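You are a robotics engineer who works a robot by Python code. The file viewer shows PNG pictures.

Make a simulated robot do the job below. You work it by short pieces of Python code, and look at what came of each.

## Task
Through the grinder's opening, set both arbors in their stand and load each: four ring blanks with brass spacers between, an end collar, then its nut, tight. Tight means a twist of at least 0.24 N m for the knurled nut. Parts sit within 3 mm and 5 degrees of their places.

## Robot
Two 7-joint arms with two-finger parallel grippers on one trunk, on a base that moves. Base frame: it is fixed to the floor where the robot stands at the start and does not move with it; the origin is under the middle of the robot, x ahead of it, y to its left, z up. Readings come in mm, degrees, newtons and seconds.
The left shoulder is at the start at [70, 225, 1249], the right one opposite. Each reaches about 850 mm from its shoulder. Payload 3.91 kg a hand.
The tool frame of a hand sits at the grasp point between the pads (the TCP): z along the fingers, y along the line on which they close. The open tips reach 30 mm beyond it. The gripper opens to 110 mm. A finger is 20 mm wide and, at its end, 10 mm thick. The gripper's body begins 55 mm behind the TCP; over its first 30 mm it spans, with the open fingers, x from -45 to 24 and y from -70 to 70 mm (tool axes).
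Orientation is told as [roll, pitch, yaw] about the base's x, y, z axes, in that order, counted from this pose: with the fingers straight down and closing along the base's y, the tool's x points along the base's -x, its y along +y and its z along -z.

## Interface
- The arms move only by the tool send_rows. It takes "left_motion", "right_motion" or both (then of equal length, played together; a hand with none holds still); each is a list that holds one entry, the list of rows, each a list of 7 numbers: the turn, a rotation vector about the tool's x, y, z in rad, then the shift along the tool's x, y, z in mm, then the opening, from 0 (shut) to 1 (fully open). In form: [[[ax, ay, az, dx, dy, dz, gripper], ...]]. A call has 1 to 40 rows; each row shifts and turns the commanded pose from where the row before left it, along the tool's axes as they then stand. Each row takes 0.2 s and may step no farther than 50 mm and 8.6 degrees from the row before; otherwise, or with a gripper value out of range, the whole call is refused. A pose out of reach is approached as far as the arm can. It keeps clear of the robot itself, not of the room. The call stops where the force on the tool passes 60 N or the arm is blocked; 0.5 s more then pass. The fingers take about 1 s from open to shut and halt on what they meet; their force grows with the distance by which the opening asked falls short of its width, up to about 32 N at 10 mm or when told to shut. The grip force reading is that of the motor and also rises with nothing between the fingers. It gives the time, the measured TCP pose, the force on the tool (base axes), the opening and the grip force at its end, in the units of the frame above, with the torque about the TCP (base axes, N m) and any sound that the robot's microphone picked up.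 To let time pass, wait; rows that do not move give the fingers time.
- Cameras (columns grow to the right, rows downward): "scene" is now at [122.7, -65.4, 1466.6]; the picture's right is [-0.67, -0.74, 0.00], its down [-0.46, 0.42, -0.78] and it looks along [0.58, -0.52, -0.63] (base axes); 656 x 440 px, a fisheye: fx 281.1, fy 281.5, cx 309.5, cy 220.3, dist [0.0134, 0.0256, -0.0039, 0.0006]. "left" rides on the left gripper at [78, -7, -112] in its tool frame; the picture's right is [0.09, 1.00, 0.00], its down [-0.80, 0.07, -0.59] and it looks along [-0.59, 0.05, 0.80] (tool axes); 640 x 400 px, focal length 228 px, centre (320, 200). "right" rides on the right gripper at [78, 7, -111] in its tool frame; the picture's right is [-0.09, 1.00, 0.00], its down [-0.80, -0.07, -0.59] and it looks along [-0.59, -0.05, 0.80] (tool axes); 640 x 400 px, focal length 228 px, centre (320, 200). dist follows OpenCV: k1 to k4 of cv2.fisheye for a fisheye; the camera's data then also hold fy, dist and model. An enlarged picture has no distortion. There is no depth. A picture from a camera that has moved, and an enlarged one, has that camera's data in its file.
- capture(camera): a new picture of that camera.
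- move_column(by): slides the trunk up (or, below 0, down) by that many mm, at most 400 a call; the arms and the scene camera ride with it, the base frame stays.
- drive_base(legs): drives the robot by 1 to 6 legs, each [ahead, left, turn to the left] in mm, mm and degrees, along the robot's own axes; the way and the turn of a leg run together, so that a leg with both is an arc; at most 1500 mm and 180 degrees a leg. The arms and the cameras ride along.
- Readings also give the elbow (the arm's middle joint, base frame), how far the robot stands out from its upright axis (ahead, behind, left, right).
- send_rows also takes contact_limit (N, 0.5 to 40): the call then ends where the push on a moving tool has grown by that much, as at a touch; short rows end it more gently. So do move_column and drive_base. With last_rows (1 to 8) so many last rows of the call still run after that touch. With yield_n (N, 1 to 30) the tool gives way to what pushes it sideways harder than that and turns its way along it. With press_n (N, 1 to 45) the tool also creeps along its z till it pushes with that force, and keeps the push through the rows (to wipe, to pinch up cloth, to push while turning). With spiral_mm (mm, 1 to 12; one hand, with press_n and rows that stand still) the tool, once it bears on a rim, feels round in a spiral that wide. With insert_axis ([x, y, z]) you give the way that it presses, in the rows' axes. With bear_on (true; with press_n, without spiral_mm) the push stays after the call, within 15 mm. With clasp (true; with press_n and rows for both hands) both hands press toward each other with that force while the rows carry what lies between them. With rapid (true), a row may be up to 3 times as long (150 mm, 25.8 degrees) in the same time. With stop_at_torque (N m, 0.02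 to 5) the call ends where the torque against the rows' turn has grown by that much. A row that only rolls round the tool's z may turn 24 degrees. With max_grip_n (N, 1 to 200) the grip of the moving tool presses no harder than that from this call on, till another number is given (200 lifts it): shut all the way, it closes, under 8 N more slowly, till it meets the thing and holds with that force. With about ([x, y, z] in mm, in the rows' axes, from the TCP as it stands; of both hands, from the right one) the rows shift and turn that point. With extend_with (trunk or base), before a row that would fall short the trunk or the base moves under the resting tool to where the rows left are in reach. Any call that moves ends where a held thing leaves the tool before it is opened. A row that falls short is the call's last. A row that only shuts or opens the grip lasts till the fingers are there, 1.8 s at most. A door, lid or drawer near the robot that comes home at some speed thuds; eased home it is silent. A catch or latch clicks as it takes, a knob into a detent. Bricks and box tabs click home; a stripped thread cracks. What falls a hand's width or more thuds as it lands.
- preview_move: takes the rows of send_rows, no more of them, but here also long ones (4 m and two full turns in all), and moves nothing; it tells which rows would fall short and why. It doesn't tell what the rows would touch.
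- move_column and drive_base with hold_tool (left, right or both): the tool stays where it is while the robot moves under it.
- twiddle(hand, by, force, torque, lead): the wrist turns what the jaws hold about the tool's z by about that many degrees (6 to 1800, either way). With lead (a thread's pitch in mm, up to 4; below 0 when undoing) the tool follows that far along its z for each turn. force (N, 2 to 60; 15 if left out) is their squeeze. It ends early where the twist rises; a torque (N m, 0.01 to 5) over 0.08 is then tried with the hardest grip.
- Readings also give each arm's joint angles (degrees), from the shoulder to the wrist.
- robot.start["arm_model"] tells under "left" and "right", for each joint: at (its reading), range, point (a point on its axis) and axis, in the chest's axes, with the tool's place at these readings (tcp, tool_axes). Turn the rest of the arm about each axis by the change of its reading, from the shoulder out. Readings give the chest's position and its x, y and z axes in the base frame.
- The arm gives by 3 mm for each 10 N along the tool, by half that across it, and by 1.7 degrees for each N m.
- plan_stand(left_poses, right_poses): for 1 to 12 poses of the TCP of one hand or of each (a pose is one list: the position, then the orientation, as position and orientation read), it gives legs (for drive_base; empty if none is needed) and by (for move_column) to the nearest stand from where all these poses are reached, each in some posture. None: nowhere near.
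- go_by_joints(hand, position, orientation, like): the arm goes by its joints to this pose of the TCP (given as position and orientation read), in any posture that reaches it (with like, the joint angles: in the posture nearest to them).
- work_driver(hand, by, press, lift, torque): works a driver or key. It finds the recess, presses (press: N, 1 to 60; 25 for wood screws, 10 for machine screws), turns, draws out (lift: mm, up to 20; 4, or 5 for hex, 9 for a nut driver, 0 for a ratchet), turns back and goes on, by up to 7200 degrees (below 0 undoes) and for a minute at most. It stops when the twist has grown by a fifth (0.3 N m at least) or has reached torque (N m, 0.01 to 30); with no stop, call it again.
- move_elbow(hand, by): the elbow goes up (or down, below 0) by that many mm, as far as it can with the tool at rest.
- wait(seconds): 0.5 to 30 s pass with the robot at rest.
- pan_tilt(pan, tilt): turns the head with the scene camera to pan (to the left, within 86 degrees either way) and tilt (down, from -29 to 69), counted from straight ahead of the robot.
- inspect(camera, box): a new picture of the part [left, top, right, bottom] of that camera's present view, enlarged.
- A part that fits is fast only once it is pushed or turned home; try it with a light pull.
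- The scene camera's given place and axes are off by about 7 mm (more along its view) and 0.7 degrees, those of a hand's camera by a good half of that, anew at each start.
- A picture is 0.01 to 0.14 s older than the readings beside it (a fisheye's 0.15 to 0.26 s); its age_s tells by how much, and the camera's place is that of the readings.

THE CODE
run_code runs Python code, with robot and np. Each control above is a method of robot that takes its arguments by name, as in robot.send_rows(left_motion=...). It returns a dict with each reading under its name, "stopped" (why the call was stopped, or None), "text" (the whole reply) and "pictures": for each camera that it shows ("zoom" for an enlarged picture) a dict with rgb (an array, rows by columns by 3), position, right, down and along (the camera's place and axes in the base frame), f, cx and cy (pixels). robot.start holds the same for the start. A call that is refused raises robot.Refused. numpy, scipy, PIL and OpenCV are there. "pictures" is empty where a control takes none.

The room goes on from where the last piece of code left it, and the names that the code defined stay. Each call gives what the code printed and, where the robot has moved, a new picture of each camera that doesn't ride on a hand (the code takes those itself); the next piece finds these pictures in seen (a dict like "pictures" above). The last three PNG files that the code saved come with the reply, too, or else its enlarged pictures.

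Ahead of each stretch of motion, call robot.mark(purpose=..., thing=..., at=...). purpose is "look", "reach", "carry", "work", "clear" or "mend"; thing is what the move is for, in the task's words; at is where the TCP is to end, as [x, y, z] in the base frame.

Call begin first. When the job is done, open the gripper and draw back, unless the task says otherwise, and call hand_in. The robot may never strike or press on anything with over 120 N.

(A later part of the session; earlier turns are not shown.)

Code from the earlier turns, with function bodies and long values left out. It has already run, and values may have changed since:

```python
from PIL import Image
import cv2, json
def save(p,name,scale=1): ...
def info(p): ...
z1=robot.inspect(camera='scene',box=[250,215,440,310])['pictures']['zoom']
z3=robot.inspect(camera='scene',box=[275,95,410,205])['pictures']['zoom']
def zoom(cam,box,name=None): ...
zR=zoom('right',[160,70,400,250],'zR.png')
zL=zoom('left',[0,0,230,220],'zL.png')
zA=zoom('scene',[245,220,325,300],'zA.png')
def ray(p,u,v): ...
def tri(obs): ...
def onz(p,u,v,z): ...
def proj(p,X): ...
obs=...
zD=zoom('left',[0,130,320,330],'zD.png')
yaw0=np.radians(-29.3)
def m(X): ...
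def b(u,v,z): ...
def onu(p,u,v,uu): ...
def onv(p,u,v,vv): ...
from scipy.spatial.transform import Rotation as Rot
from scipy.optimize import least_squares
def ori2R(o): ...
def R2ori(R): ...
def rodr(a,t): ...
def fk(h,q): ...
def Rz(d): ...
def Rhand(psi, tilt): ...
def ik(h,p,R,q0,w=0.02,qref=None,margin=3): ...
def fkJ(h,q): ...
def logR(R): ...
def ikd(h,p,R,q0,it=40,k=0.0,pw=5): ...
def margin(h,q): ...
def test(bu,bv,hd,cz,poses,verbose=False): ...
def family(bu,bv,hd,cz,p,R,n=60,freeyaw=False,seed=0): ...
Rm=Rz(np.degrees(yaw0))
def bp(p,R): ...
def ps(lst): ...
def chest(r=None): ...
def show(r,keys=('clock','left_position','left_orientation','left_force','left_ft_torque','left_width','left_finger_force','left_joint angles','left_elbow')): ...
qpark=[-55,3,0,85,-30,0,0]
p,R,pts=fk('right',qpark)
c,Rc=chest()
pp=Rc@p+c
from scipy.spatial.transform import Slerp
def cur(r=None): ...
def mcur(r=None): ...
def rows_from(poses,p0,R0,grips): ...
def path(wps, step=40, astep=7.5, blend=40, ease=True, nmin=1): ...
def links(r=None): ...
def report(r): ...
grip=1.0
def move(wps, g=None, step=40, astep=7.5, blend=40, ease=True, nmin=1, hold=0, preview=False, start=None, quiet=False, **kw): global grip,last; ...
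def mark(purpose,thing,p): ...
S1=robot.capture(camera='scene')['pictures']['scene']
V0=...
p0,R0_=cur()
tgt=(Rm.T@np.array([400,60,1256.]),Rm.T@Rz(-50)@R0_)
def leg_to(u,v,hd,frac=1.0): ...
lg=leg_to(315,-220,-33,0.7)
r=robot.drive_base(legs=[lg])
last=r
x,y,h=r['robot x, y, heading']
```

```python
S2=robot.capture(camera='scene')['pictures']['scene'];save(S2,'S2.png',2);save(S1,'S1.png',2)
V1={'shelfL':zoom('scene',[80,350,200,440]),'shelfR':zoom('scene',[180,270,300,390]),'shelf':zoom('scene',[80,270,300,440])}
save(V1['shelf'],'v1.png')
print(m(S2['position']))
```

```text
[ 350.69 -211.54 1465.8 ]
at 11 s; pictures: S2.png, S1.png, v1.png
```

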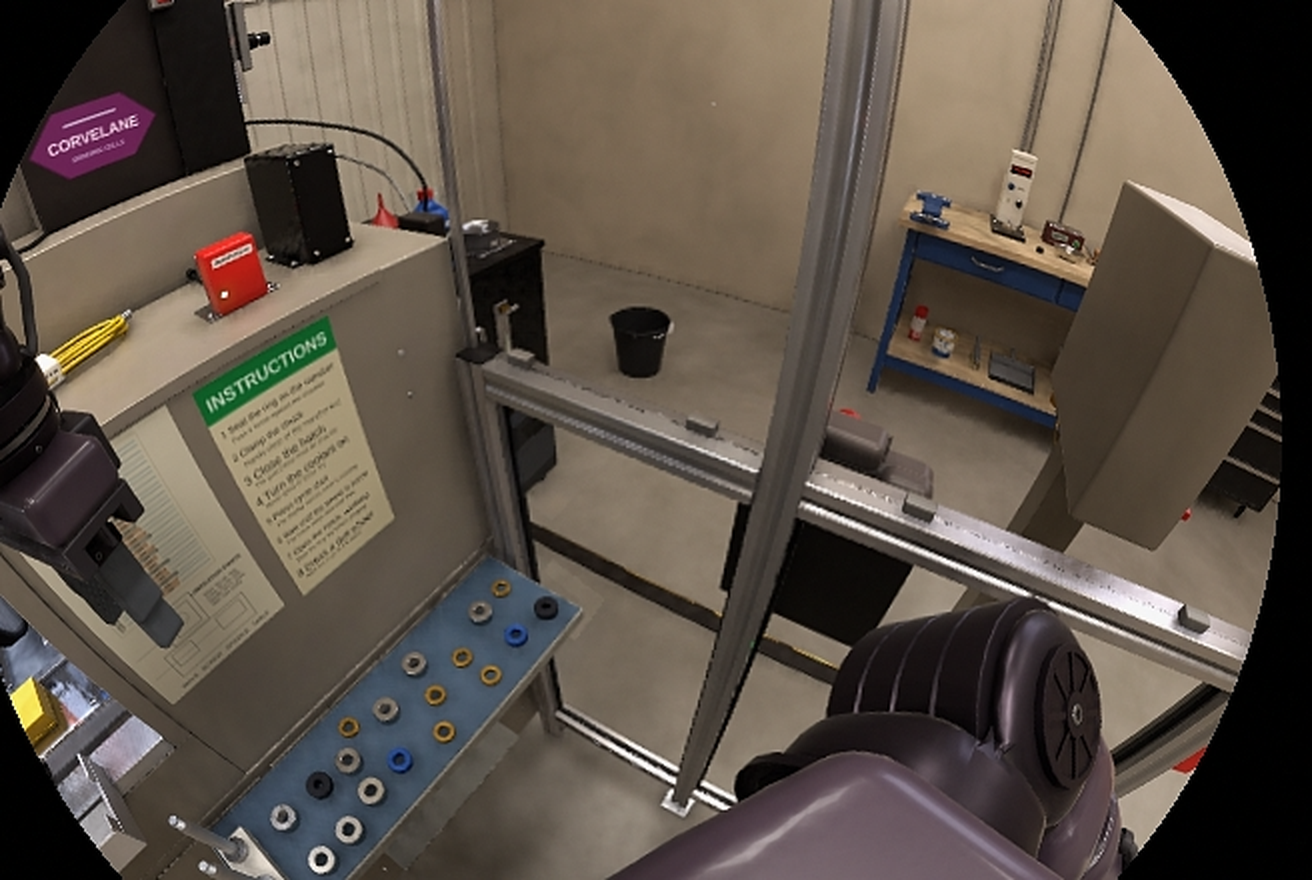

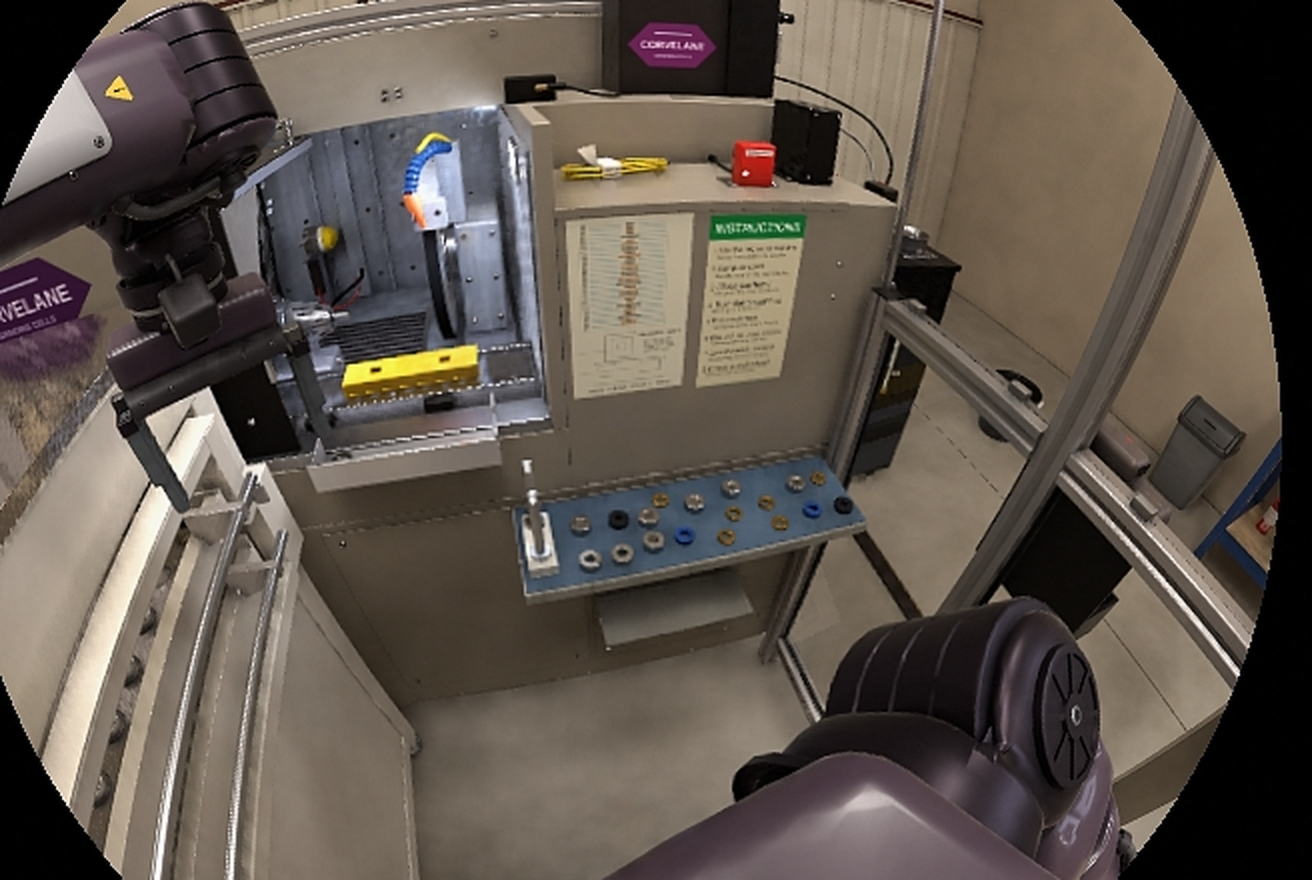

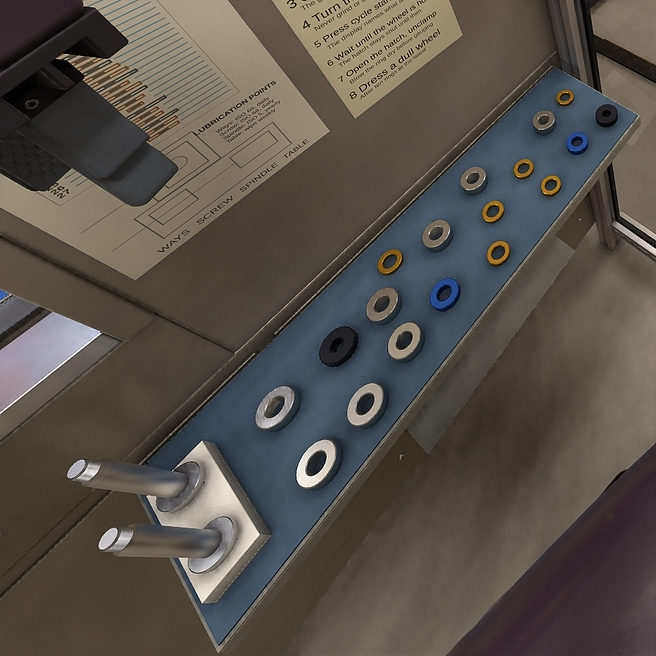

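```python
for n,a,c_ in [('post cap',(874,290),(457,356)),('rail clip',(1140,500),(912,503)),('rail-post',(1058,478),(802,512)),('screw1',(839,263),(401,352)),('screw2',(833,296),(410,395)),('poster br',(779,377),(395,516)),('ledge end',(895,205),(447,243)),('shelf fr',(866,522),(583,608))]:
    X,e=tri([(S1,a[0]/2,a[1]/2),(S2,c_[0]/2,c_[1]/2)]);print(n,m(X),e)
print('post foot',m(onz(S2,661/2,806/2,0)),m(onz(S2,684/2,817/2,0)),m(onz(S2,680/2,806/2,0)))
```

```text
post cap [ 832.73 -588.44 1133.47] [2.01 2.01]
rail clip [ 307.7  -617.92 1140.5 ] [1.1 1.1]
rail-post [ 401.14 -597.2  1097.13] [3.48 3.48]
screw1 [ 830.55 -507.57 1181.28] [4.27 4.27]
screw2 [ 827.77 -505.08 1126.71] [3.26 3.26]
poster br [ 851.68 -446.96  965.24] [4.38 4.38]
ledge end [ 806.62 -575.58 1286.01] [4.6 4.6]
shelf fr [ 658.24 -576.38  767.69] [6.25 6.25]
post foot [ 467.62 -584.64    0.  ] [ 403.6 -588.8    0. ] [ 426.9  -609.12    0.  ]
at 11 s; pictures: none, as the robot has not moved
```

```python
lg=leg_to(320,-225,-33);print(lg)
mark('reach','first arbor',(685,-393,1256))
r=robot.drive_base(legs=[lg]);last=r;report(r);x,y,h=r['robot x, y, heading'];print(m([x,y,0]),h+29.3,r['stands out'])
mark('look','shelf and stand',mcur()[0])
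r=robot.pan_tilt(pan=45,tilt=42);last=r;print(r['head pan, tilt'])
S3=robot.capture(camera='scene')['pictures']['scene'];save(S3,'S3.png',2);print(m(S3['position']))
L1=robot.capture(camera='left')['pictures']['left'];save(L1,'L1.png',1.5)
```

```text
[108.653643244966, -72.09614786216032, -18.400000000000006]
t=12.8 stop=None p=[ 687.8  -395.62 1255.8 ] ori=[  0.2  -0.1 -83.4] F=[-0.06  0.31  0.7 ] T=[ 0.01 -0.03 -0.01] w=44.2 ff=0.0
   q=[158.7, 16.6, -121.9, 103.8, -68.2, 60.8, 120.0] elbow=[ 637.  -81. 1516.] j5=[ 627. -364. 1483.]
[ 320.83 -225.77    0.  ] -33.2 [458.0, 265.0, 364.0, 296.0]
[44.9, 42.1]
[ 450.05 -239.03 1460.4 ]
at 15 s; pictures: scene, S3.png, L1.png
```

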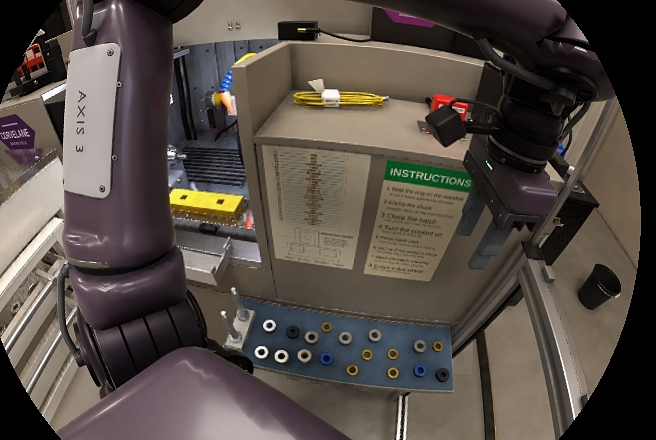

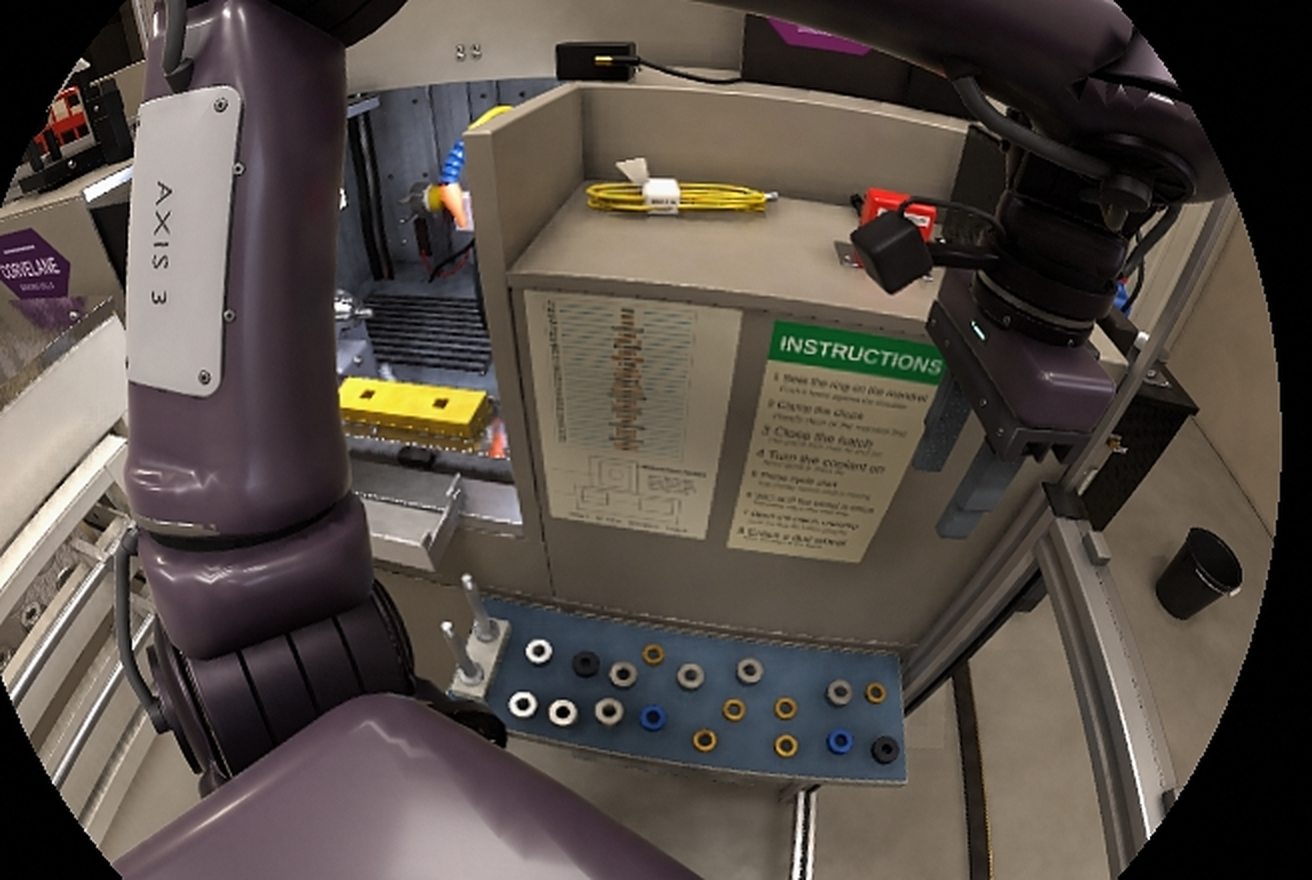

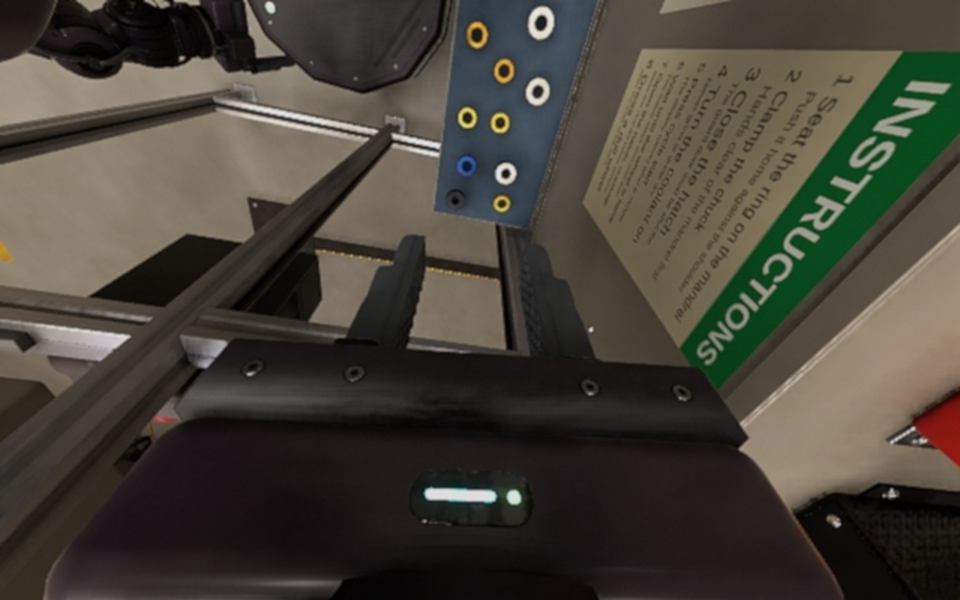

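```python
V2={'shelfL':zoom('scene',[210,275,350,385],'a.png'),'shelfR':zoom('scene',[330,305,465,400],'b.png'),'stand':zoom('scene',[160,175,270,290],'c.png'),'nozzle':zoom('scene',[165,15,325,135])}
```

```text
at 15 s; pictures: a.png, b.png, c.png
```

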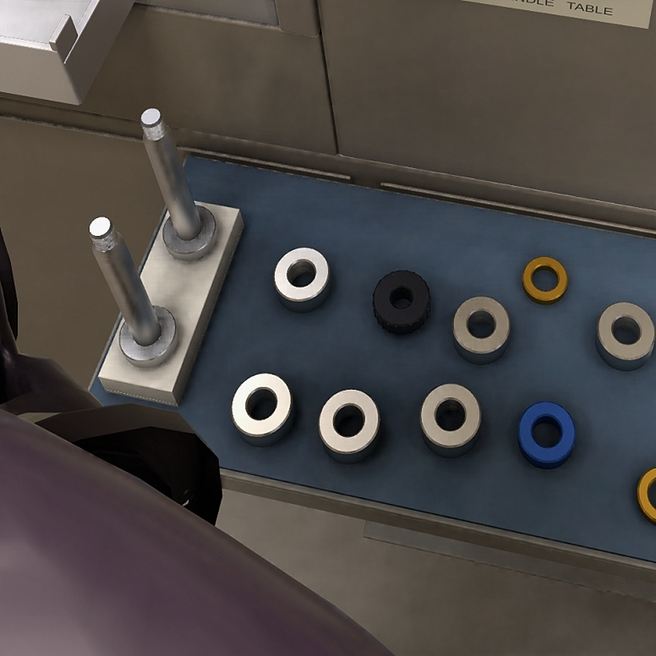

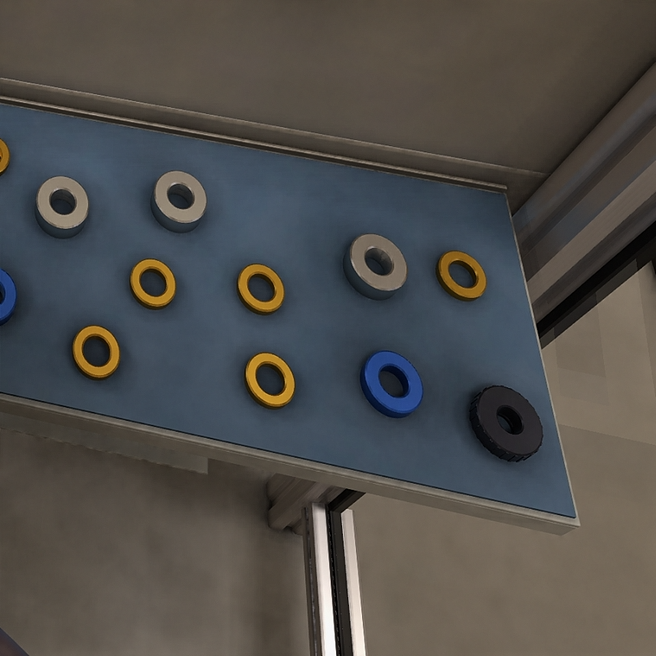

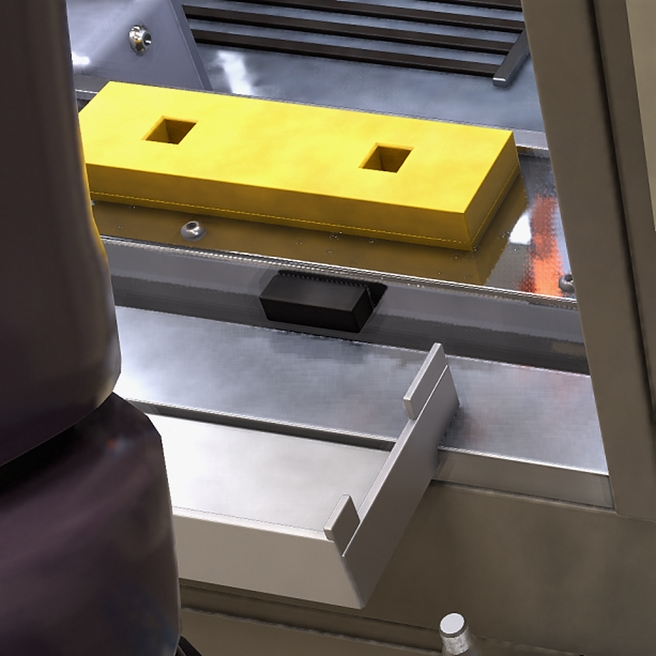

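```python
save(V2['nozzle'],'a.png');zL1=zoom('left',[230,0,470,160],'b.png');save(V1['shelfL'],'c.png')
```

```text
at 15 s; pictures: a.png, b.png, c.png
```

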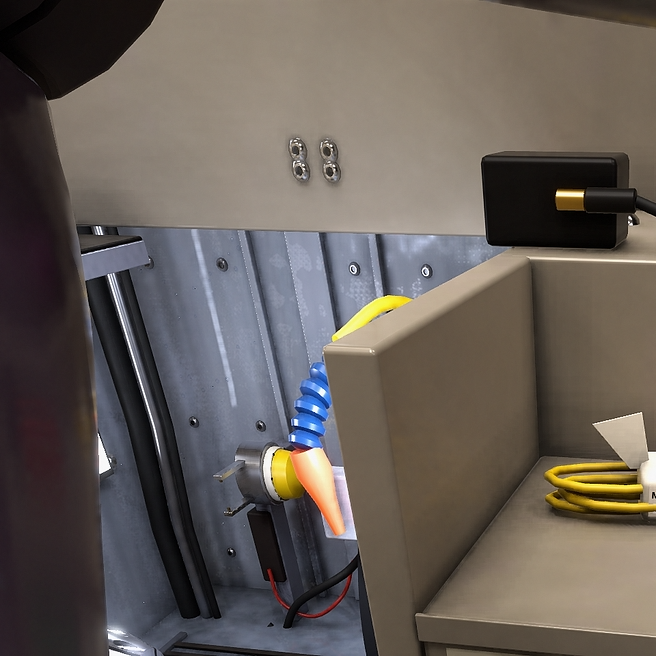

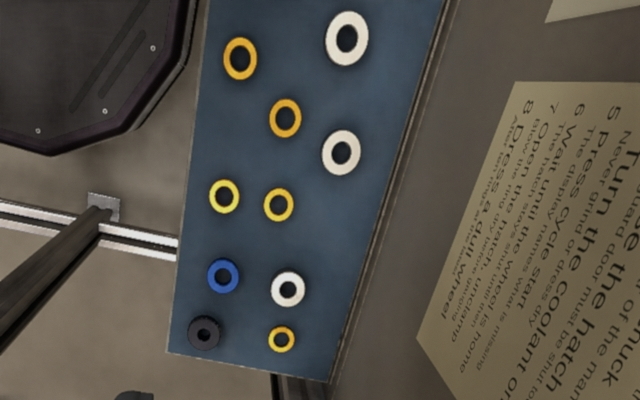

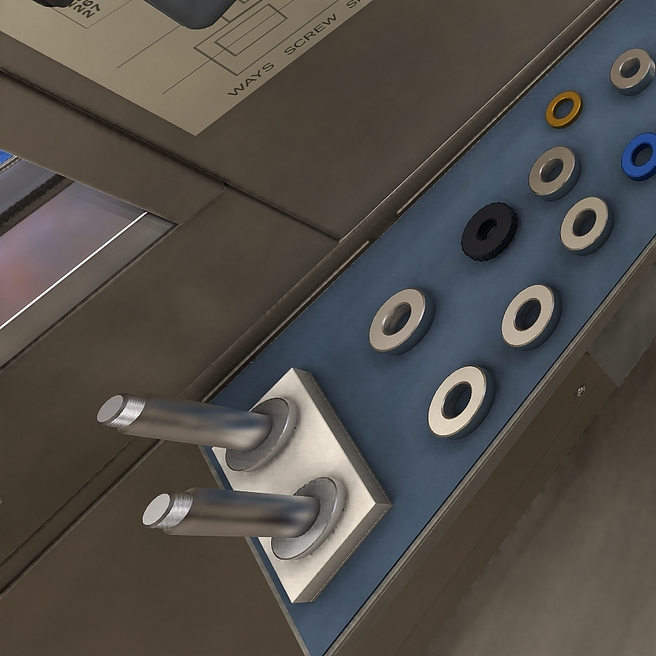

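```python
OB=[]
def add(cam,pic,d,s=1.0):
    for k,uv in d.items(): OB.append((cam,pic,k,np.array(uv,float),s))
for k,o in obs.items():
    if k.startswith('shelf'): continue
    for cam,p,uv in zip(('scene','right','left'),(z1,zR,zL),o):
        if uv: add(cam,p,{k:uv},1.2)
add('scene',zA,{'A1top':(184,210),'A2top':(164,88),'B4':(378,325),'B1':(415,472),'B2':(543,446),'N1':(530,305),'blk_br':(245,286),'blk_bl':(137,304),'blk_fl':(168,525),'blk_fr':(287,502)},1.5)
add('scene',V1['shelf'],{'A1top':(110,540),'A2top':(77,470),'B1':(315,463),'B2':(364,404),'B3':(403,340),'B4':(274,408),'B5':(381,303),'B6':(435,234),'B7':(473,179),'B8':(543,120),'N1':(337,345),'N2':(607,114),'C1':(443,293),'C2':(577,141),'S1':(389,260),'S2':(497,252),'S3':(492,210),'S4':(523,168),'S5':(551,185),'S6':(565,97),'poster':(135,279)},1.2)
add('scene',V1['shelfL'],{'A1top':(156,510),'A2top':(110,409),'B1':(457,401),'B2':(527,316),'B3':(583,225),'B4':(397,319),'B5':(551,172),'N1':(487,230),'S1':(562,109),'poster':(195,135),'blk_br':(294,367),'blk_fr':(379,503),'blk_fl':(293,602)},1.5)
add('scene',V2['shelfL'],{'A1top':(100,226),'A2top':(151,117),'B1':(261,403),'B2':(349,420),'B3':(450,414),'B4':(301,273),'B5':(481,324),'B6':(626,330),'N1':(401,296),'C1':(546,431),'S1':(544,278),'blk_br':(239,208),'blk_fr':(173,392),'blk_fl':(99,377)},1.2)
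add('scene',V2['shelfR'],{'B6':(62,201),'B7':(180,196),'B8':(378,261),'S6':(461,273),'S3':(152,281),'S4':(261,286),'S2':(96,350),'S5':(270,378),'C2':(393,380),'N2':(509,420)},1.2)
add('left',zL1,{'B6':(347,38),'B7':(341,152),'B8':(287,289),'S6':(281,339),'S3':(285,118),'S4':(278,204),'S2':(240,58),'S5':(224,196),'C2':(223,275),'N2':(203,333)},1.0)
add('scene',V0['stand'],{'hL':(210.5,309.5),'hR':(431,283.5),'st_bl':(114,291),'st_br':(526,244),'st_fr':(531,302),'st_fl':(97,352),'st_frb':(535,338),'screwM':(271,383),'screwR':(635,338),'fin':(575,385),'trayfrb':(604,585),'screwC':(83,274)},1.2)
add('scene',V2['stand'],{'hL':(170,130.5),'hR':(386,158.5),'st_bl':(110,81),'st_br':(513,131),'st_fr':(463,212),'st_frb':(472,249),'screwM':(193,229),'fin':(438,344),'trayfrb':(362,607),'screwC':(140,38),'A2top':(453,625)},1.2)
add('scene',z3,{'poster':(64,575)},1.5);add('left',zD,{'poster':(170,85),'screwR':(258,181),'fin':(294,167),'trayfrb':(340,69)},2)
add('scene',V0['nozzle'],{'noz':(331,448),'nozT':(284,347),'ytip':(291,217),'post':(603,160),'lscrew':(166,25),'boxbl':(526,85),'guard':(305,457)},2)
add('scene',V2['nozzle'],{'noz':(339,533),'nozT':(307,450),'post':(325,348),'lscrew':(301,171),'boxbl':(488,244),'guard':(327,537),'hatchb':(143,239)},2)
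add('scene',V0['open2'],{'hatchb':(381,245),'lscrew':(461,213)},1.5)
def corr(pic,c):
    Rc=np.array([pic['right'],pic['down'],pic['along']],float).T
    u_,_,vt=np.linalg.svd(Rc);Rc=u_@vt
    pos=np.array(pic['position'],float)+Rc@c[:3];Rn=Rc@Rot.from_rotvec(np.radians(c[3:6])).as_matrix()
    q={k:v for k,v in pic.items()};q['position']=pos;q['right'],q['down'],q['along']=Rn.T;return q
def BA(OB,extra=None):
    names=sorted({o[2] for o in OB});cams=['scene','left','right']
    X0={}
    for n in names:
        oo=[(o[1],*o[3]) for o in OB if o[2]==n];X0[n]=tri(oo)[0] if len(oo)>1 else None
    names=[n for n in names if X0[n] is not None];OBv=[o for o in OB if o[2] in names]
    pics={id(o[1]):(o[0],o[1]) for o in OBv}
    def f(x):
        C={c:x[6*i:6*i+6] for i,c in enumerate(cams)};P=dict(zip(names,x[18:].reshape(-1,3)))
        cp={k:corr(p,C[c]) for k,(c,p) in pics.items()}
        res=[(proj(cp[id(o[1])],P[o[2]])[0]-o[3])/o[4] for o in OBv]
        res+=[C['scene']/np.array([5,5,8,.6,.6,.6]),C['left']/np.array([3,3,4,.35,.35,.35]),C['right']/np.array([3,3,4,.35,.35,.35])]
        for g in 'BSCN':
            zs=np.array([P[n][2] for n in names if n[0]==g and n[1:].isdigit()]);res.append((zs-zs.mean())/0.3)
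        if extra: res.append(extra(P))
        return np.concatenate(res)
    s=least_squares(f,np.r_[np.zeros(18),np.concatenate([X0[n] for n in names])],loss='soft_l1')
    x=s.x;C={c:x[6*i:6*i+6] for i,c in enumerate(cams)};P={n:m(v) for n,v in zip(names,x[18:].reshape(-1,3))}
    e=s.fun[:2*len(OBv)].reshape(-1,2)
    print('rms',np.sqrt((e**2).mean()),[(o[0],o[2],np.round(ee,1)) for o,ee in zip(OBv,e) if np.abs(ee).max()>2.5])
    return C,P
CAL,P=BA(OB)
print(CAL)
for k,v in P.items():print(k,v)
```

```text
rms 0.4222882555761025 []
{'scene': array([ 4.42, -0.55, -6.49, -0.56,  0.12,  0.15]), 'left': array([ 1.09,  0.08, -3.57,  0.23, -0.05,  0.02]), 'right': array([-0.4 , -3.92,  1.29,  0.21,  0.02, -0.18])}
A1top [683.12  -7.47 938.71]
A2top [746.63  -7.22 939.18]
B1 [665.25 -79.2  800.05]
B2 [ 666.5  -129.3   800.03]
B3 [ 680.4  -183.28  800.01]
B4 [741.47 -78.28 800.08]
B5 [ 733.08 -190.57  800.03]
B6 [ 746.53 -274.02  799.98]
B7 [ 764.96 -348.15  799.99]
B8 [ 748.17 -468.64  800.  ]
C1 [ 684.56 -236.85  794.44]
C2 [ 684.15 -471.13  794.41]
N1 [ 739.29 -141.16  799.63]
N2 [ 674.63 -529.96  799.62]
S1 [ 772.98 -222.69  790.07]
S2 [ 667.68 -302.87  789.99]
S3 [ 713.12 -334.36  790.04]
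S4 [ 722.95 -399.74  790.04]
S5 [ 672.94 -403.1   790.03]
S6 [ 755.84 -522.37  790.04]
blk_br [772.09 -28.7  804.25]
blk_fl [659.75  14.47 802.88]
blk_fr [660.02 -29.86 802.92]
boxbl [1103.62  -39.09 1390.99]
fin [847.17  30.45 999.18]
guard [1154.92  142.82 1173.87]
hL [ 955.79  224.63 1007.96]
hR [ 956.37  104.62 1008.07]
hatchb [1320.42  352.35 1362.86]
lscrew [1321.54  187.48 1411.83]
noz [1139.23  122.3  1183.72]
nozT [1142.43  137.49 1248.14]
post [ 819.61  -56.83 1387.5 ]
poster [820.47 -91.47 986.79]
screwC [1063.59  318.38  981.48]
screwM [912.49 195.01 982.49]
screwR [914.39  -5.06 981.23]
st_bl [ 989.56  280.72 1007.71]
st_br [ 990.78   50.11 1007.88]
st_fr [ 925.06   49.76 1007.48]
st_frb [927.26  51.24 981.6 ]
trayfrb [741.24  28.84 948.55]
at 15 s; pictures: none, as the robot has not moved
```

```python
def cpic(cam,p): return corr(p,CAL[cam])
def mproj(cam,p,X): return proj(cpic(cam,p),np.atleast_2d(X)@Rm.T)
def mray(cam,p,u,v): o,w=ray(cpic(cam,p),u,v); return Rm.T@o,Rm.T@w
def mz(cam,p,u,v,z): o,w=mray(cam,p,u,v); return o+w*(z-o[2])/w[2]
def onaxis(cam,p,u,v,xy):
    o,w=mray(cam,p,u,v);t=(np.array(xy[:2])-o[:2])@w[:2]/(w[:2]@w[:2]);X=o+w*t
    return X[2],np.linalg.norm(X[:2]-np.array(xy[:2]))
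def circ(c,r,n=48,R=np.eye(3)): t=np.linspace(0,2*np.pi,n+1);return np.array(c)+(np.stack([r*np.cos(t),r*np.sin(t),0*t],1))@R.T
def overlay(cam,p,curves,name,scale=2,crop=None,col=(255,0,0),gamma=1.0):
    im=np.asarray(p['rgb']).astype(np.uint8)
    if gamma!=1: im=(255*(im/255.)**gamma).astype(np.uint8)
    x0=y0=0
    if crop: x0,y0,x1,y1=crop;im=im[y0:y1,x0:x1]
    im=cv2.resize(np.ascontiguousarray(im),None,fx=scale,fy=scale,interpolation=cv2.INTER_CUBIC)
    for cv in curves:
        uv=(mproj(cam,p,cv)-[x0,y0]+.5)*scale-.5
        for a in uv: cv2.circle(im,tuple(int(round(x*16)) for x in a),16,col,-1,cv2.LINE_AA,4)
    Image.fromarray(im).save(name)
A1=P['A1top'];A2=P['A2top']
print(onaxis('scene',zA,216,447,A1),onaxis('scene',V2['shelfL'],148,333,A1),onaxis('scene',V2['shelfL'],189,229,A2))
zz=zoom('scene',[213,278,288,363])
cs=[]
for A in (A1,A2):
    cs+=[circ([A[0],A[1],939],6,16),circ([A[0],A[1],922],8,16),circ([A[0],A[1],812],16,24),circ([A[0],A[1],812],8,16),circ([A[0],A[1],804],16,24)]
for k in ('B1','B4'): cs+=[circ(P[k],17,24),circ(P[k],8.25,16),circ(P[k]-[0,0,16],17,24)]
overlay('scene',zz,cs,'a.png',2);overlay('scene',zA,cs,'b.png',2)
h=[]
for k in('hL','hR'): h.append(P[k]+np.array([[a,c_,0] for a in(-10,10) for c_ in (-10,10)]))
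zs=zoom('scene',[170,180,240,220]);overlay('scene',zs,h,'c.png',2,crop=(0,150,656,500))
```

```text
(np.float64(813.778748419012), np.float64(0.5491564520251342)) (np.float64(816.259404989036), np.float64(0.09998130030025829)) (np.float64(817.805957764181), np.float64(0.14151216677435802))
at 15 s; pictures: a.png, b.png, c.png
```

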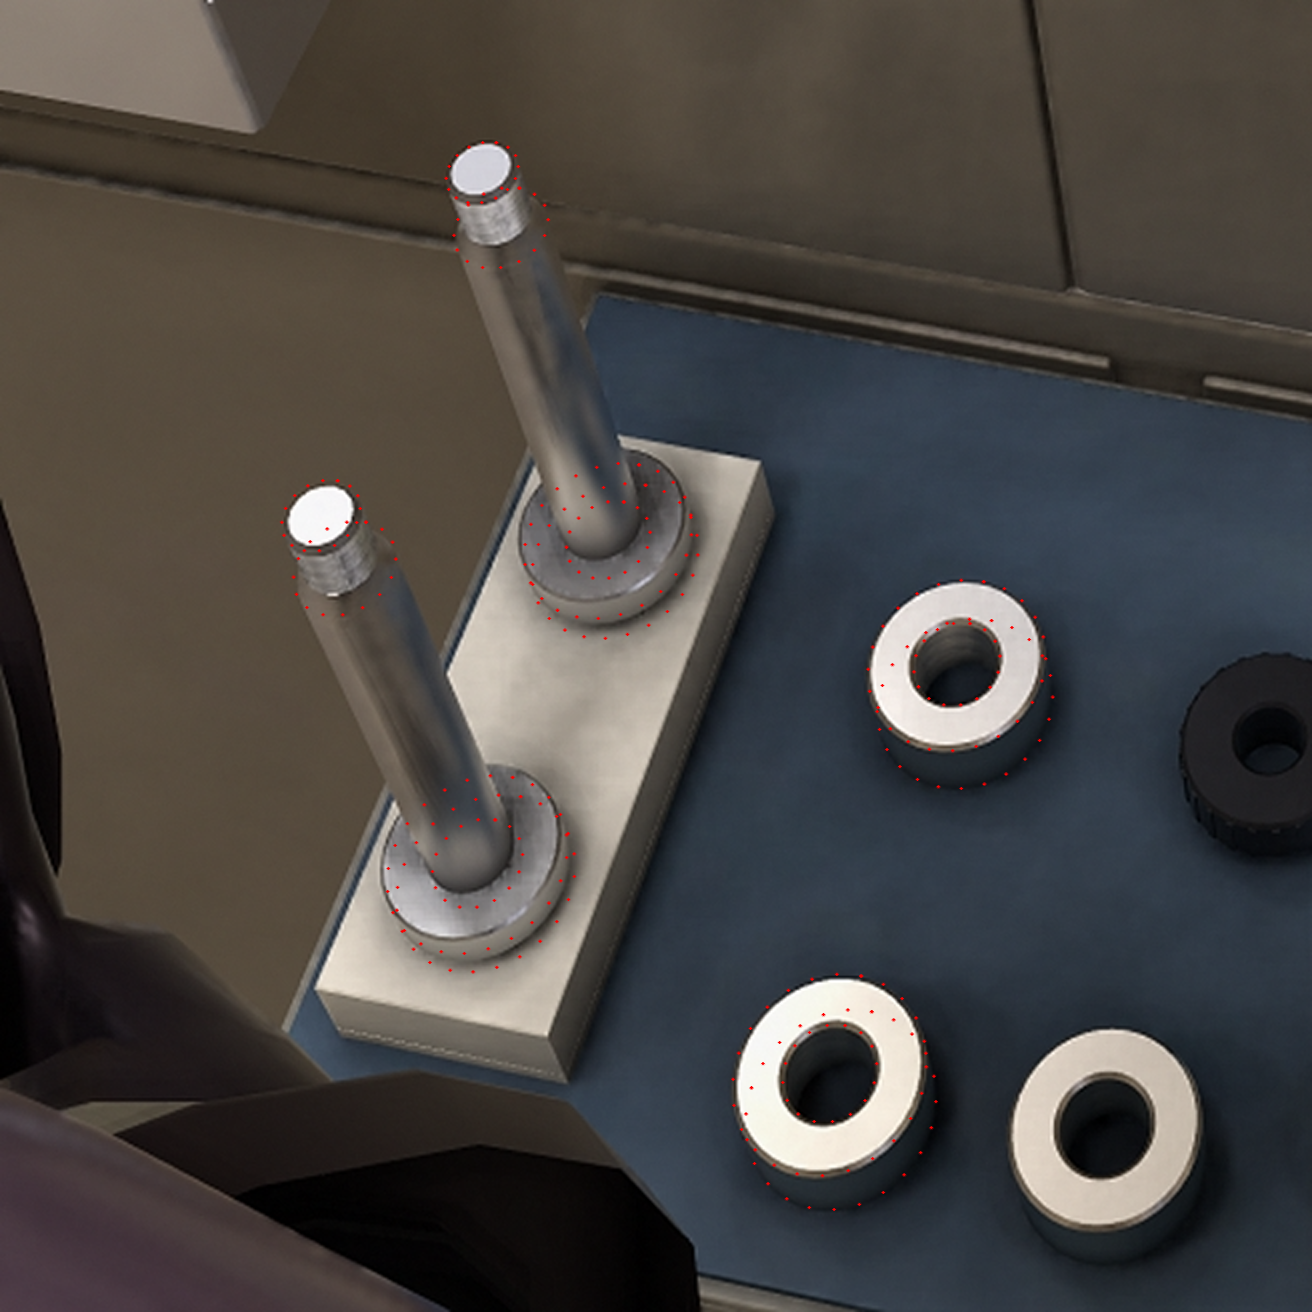

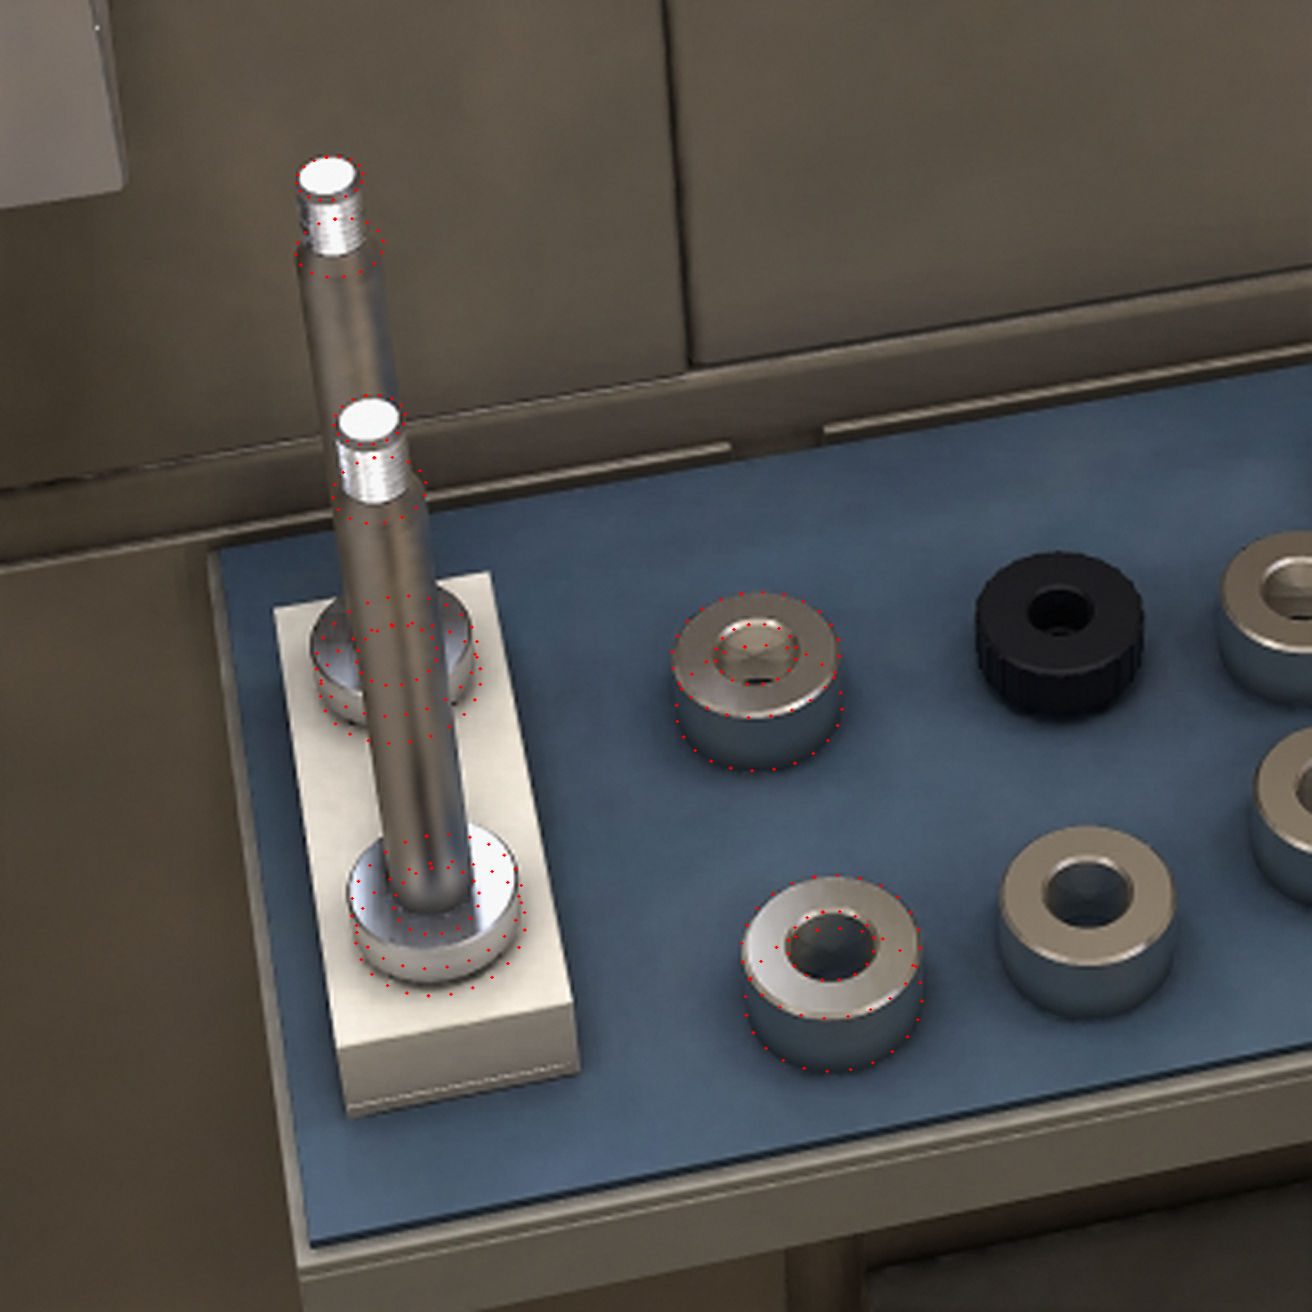

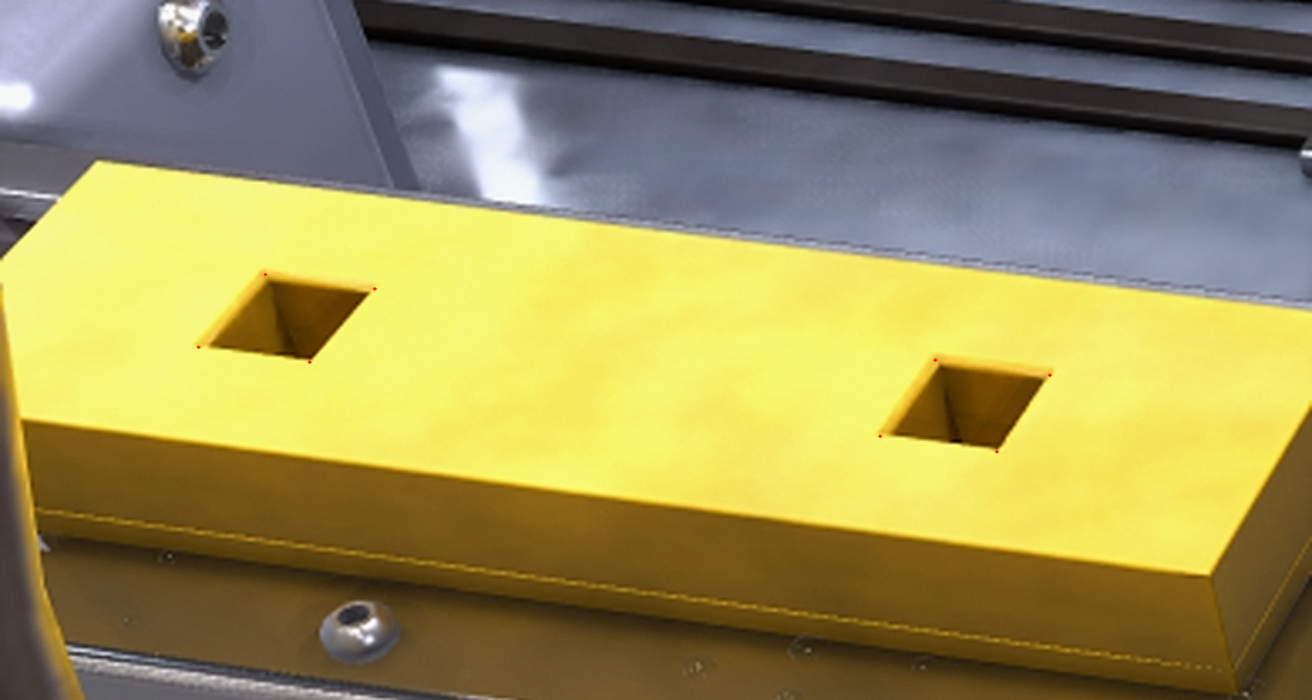

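```python
def sim(wps,q0,st,k=0.15,it=3,verbose=False,every=3):
    bu,bv,hd,cz=st;Rb=Rz(hd);c=np.array([bu,bv,cz]);q=np.array(q0,float);worst=99;we=0;out=[]
    ps_=path([(np.array(p,float),R) for p,R in wps],step=30,astep=6,ease=False)
    for i,(p,R) in enumerate(ps_):
        q,e,pts=ikd('left',Rb.T@(p-c),Rb.T@R,q,it=it,k=k,pw=7)
        q,e,pts=ikd('left',Rb.T@(p-c),Rb.T@R,q,it=6)
        pts=pts@Rb.T+c;mg=margin('left',q);worst=min(worst,mg);we=max(we,e)
        if verbose and (i%every==0 or i==len(ps_)-1): print(np.round(p),f'e={e:.0f} m={mg:.0f}',np.round(q),np.round(pts[3]),np.round(pts[4]))
    return round(worst),round(we),q
def cyc(src,psi,hv,psi2):
    return [((src[0]-9,src[1],815),Rhand(psi,35)),((src[0]-20,src[1],880),Rhand(psi,35)),((690,90,960),Rhand(-20,35)),((720,hv,1090),Rhand(psi2,35)),((860,hv,1185),Rhand(psi2,35)),((947,hv,1185),Rhand(psi2,35)),((947,hv,1050),Rhand(psi2,35))]
for st in [(321,-226,-33.2,1250),(321,-226,-33.2,1330),(321,-226,-33.2,1400),(260,-226,-33.2,1330),(260,-226,-33.2,1380)]:
    o=[]
    for src,psi,hv,p2 in [(P['B1'],-15,105,-15),(P['S6'],-20,225,-10)]:
        w=cyc(src,psi,hv,p2);Rb=Rz(st[2]);c=np.array([st[0],st[1],st[3]])
        q0=ikd('left',Rb.T@(np.array(w[0][0])-c),Rb.T@w[0][1],[70,50,-80,90,-50,0,-30.],it=40,k=.3)[0]
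        o.append(sim(w,q0,st,verbose=(st[3]==1400 and hv==105))[:2])
    print(st,o)
```

```text
(321, -226, -33.2, 1250) [(0, 476), (0, 222)]
(321, -226, -33.2, 1330) [(0, 156), (0, 0)]
[651. -79. 845.] e=0 m=28 [  -9.   64.  -86.  109.   56.  -41. -113.] [ 626.  157. 1249.] [ 511.    6. 1035.]
[660. -25. 906.] e=0 m=24 [ -13.   80.  -88.  120.   58.  -36. -111.] [ 648.  180. 1328.] [ 521.   59. 1102.]
[681.  54. 943.] e=0 m=23 [ -16.   95.  -91.  121.   57.  -24. -100.] [ 667.  179. 1406.] [ 546.  132. 1152.]
[ 702.   96. 1014.] e=0 m=17 [-18. 112. -94. 127.  59. -16. -91.] [ 681.  152. 1489.] [ 565.  162. 1228.]
[ 734.  105. 1096.] e=0 m=9 [-19. 133. -94. 135.  56. -10. -79.] [ 679.   92. 1579.] [ 593.  155. 1313.]
[ 806.  105. 1149.] e=0 m=1 [ 34. 146. -92. 134.   1.   2. -76.] [ 490.  156. 1596.] [ 658.  142. 1365.]
[ 887.  105. 1184.] e=0 m=7 [ 34. 140. -75. 123. -11.   7. -67.] [ 519.  167. 1582.] [ 736.  137. 1399.]
[ 947.  105. 1140.] e=0 m=22 [ 31. 125. -72. 110. -14.   4. -68.] [ 579.  186. 1534.] [ 797.  140. 1355.]
[ 947.  105. 1050.] e=0 m=35 [ 29. 112. -80. 103.  -5.  -2. -72.] [ 621.  191. 1484.] [ 801.  146. 1267.]
(321, -226, -33.2, 1400) [(1, 0), (6, 0)]
(260, -226, -33.2, 1330) [(0, 118), (0, 0)]
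(260, -226, -33.2, 1380) [(1, 0), (7, 0)]
at 15 s; pictures: none, as the robot has not moved
```

```python
mark('reach','first arbor',mcur()[0])
r=robot.move_column(by=125,hold_tool='left');last=r;report(r);print(r['chest position'],r['right_force'])
def arbor_tcp(A,R,z=885,off=10): return np.array([A[0],A[1],z])-R[:,2]*off
RA=Rhand(0,45)
gA1=arbor_tcp(A1,RA);print(gA1)
pre=gA1-RA[:,2]*60+[0,0,10]
def pv(wps,start=None,g=0.4):
    p0,R0_=start or mcur();ps_=[(np.array(p,float),R) for p,R in wps]
    print(robot.preview_move(left_motion=[rows_from(ps_,p0,R0_,[g]*len(ps_))])['text'])
w=[((690,-250,1050),Rhand(40,20)),((670,-60,975),Rhand(5,40)),(pre,RA)]
move(w,preview=True)
pv(w+[(gA1,RA),(gA1+[0,0,40],RA),((680,90,980),Rhand(-10,45)),((700,200,1160),Rhand(0,45)),((949,225,1160),RA),((949,225,1093),RA)])
```

```text
t=17.4 stop=None p=[ 688.01 -395.38 1255.6 ] ori=[  0.2  -0.1 -83.4] F=[-0.24 -0.59 -0.5 ] T=[-0.    0.01  0.  ] w=44.2 ff=0.0
   q=[144.5, 20.4, -121.7, 115.6, -58.9, 41.1, 132.3] elbow=[ 697.  -97. 1600.] j5=[ 646. -361. 1503.]
[167.8, -357.9, 1372.2] [0.0, 0.6, -1.0]
[676.05  -7.47 892.07]
17 rows: left hand would fall short: row 12, 13, 14, 15, 16, 17 (row 12: joint 3, 4, 5 at its end (1 is at the shoulder); short by 3.0 mm and 1.0 degrees; another posture of the arm reaches the last pose; with extend_with the robot looks for a place from which the rows are in reach)
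left hand would fall short: row 2, 3, 4, 5, 6, 7, 8, 9 (row 2: joint 3, 4, 5 at its end (1 is at the shoulder); short by 87.0 mm and 17.0 degrees; another posture of the arm reaches the last pose; with extend_with the robot looks for a place from which the rows are in reach)
at 17 s; pictures: scene
```

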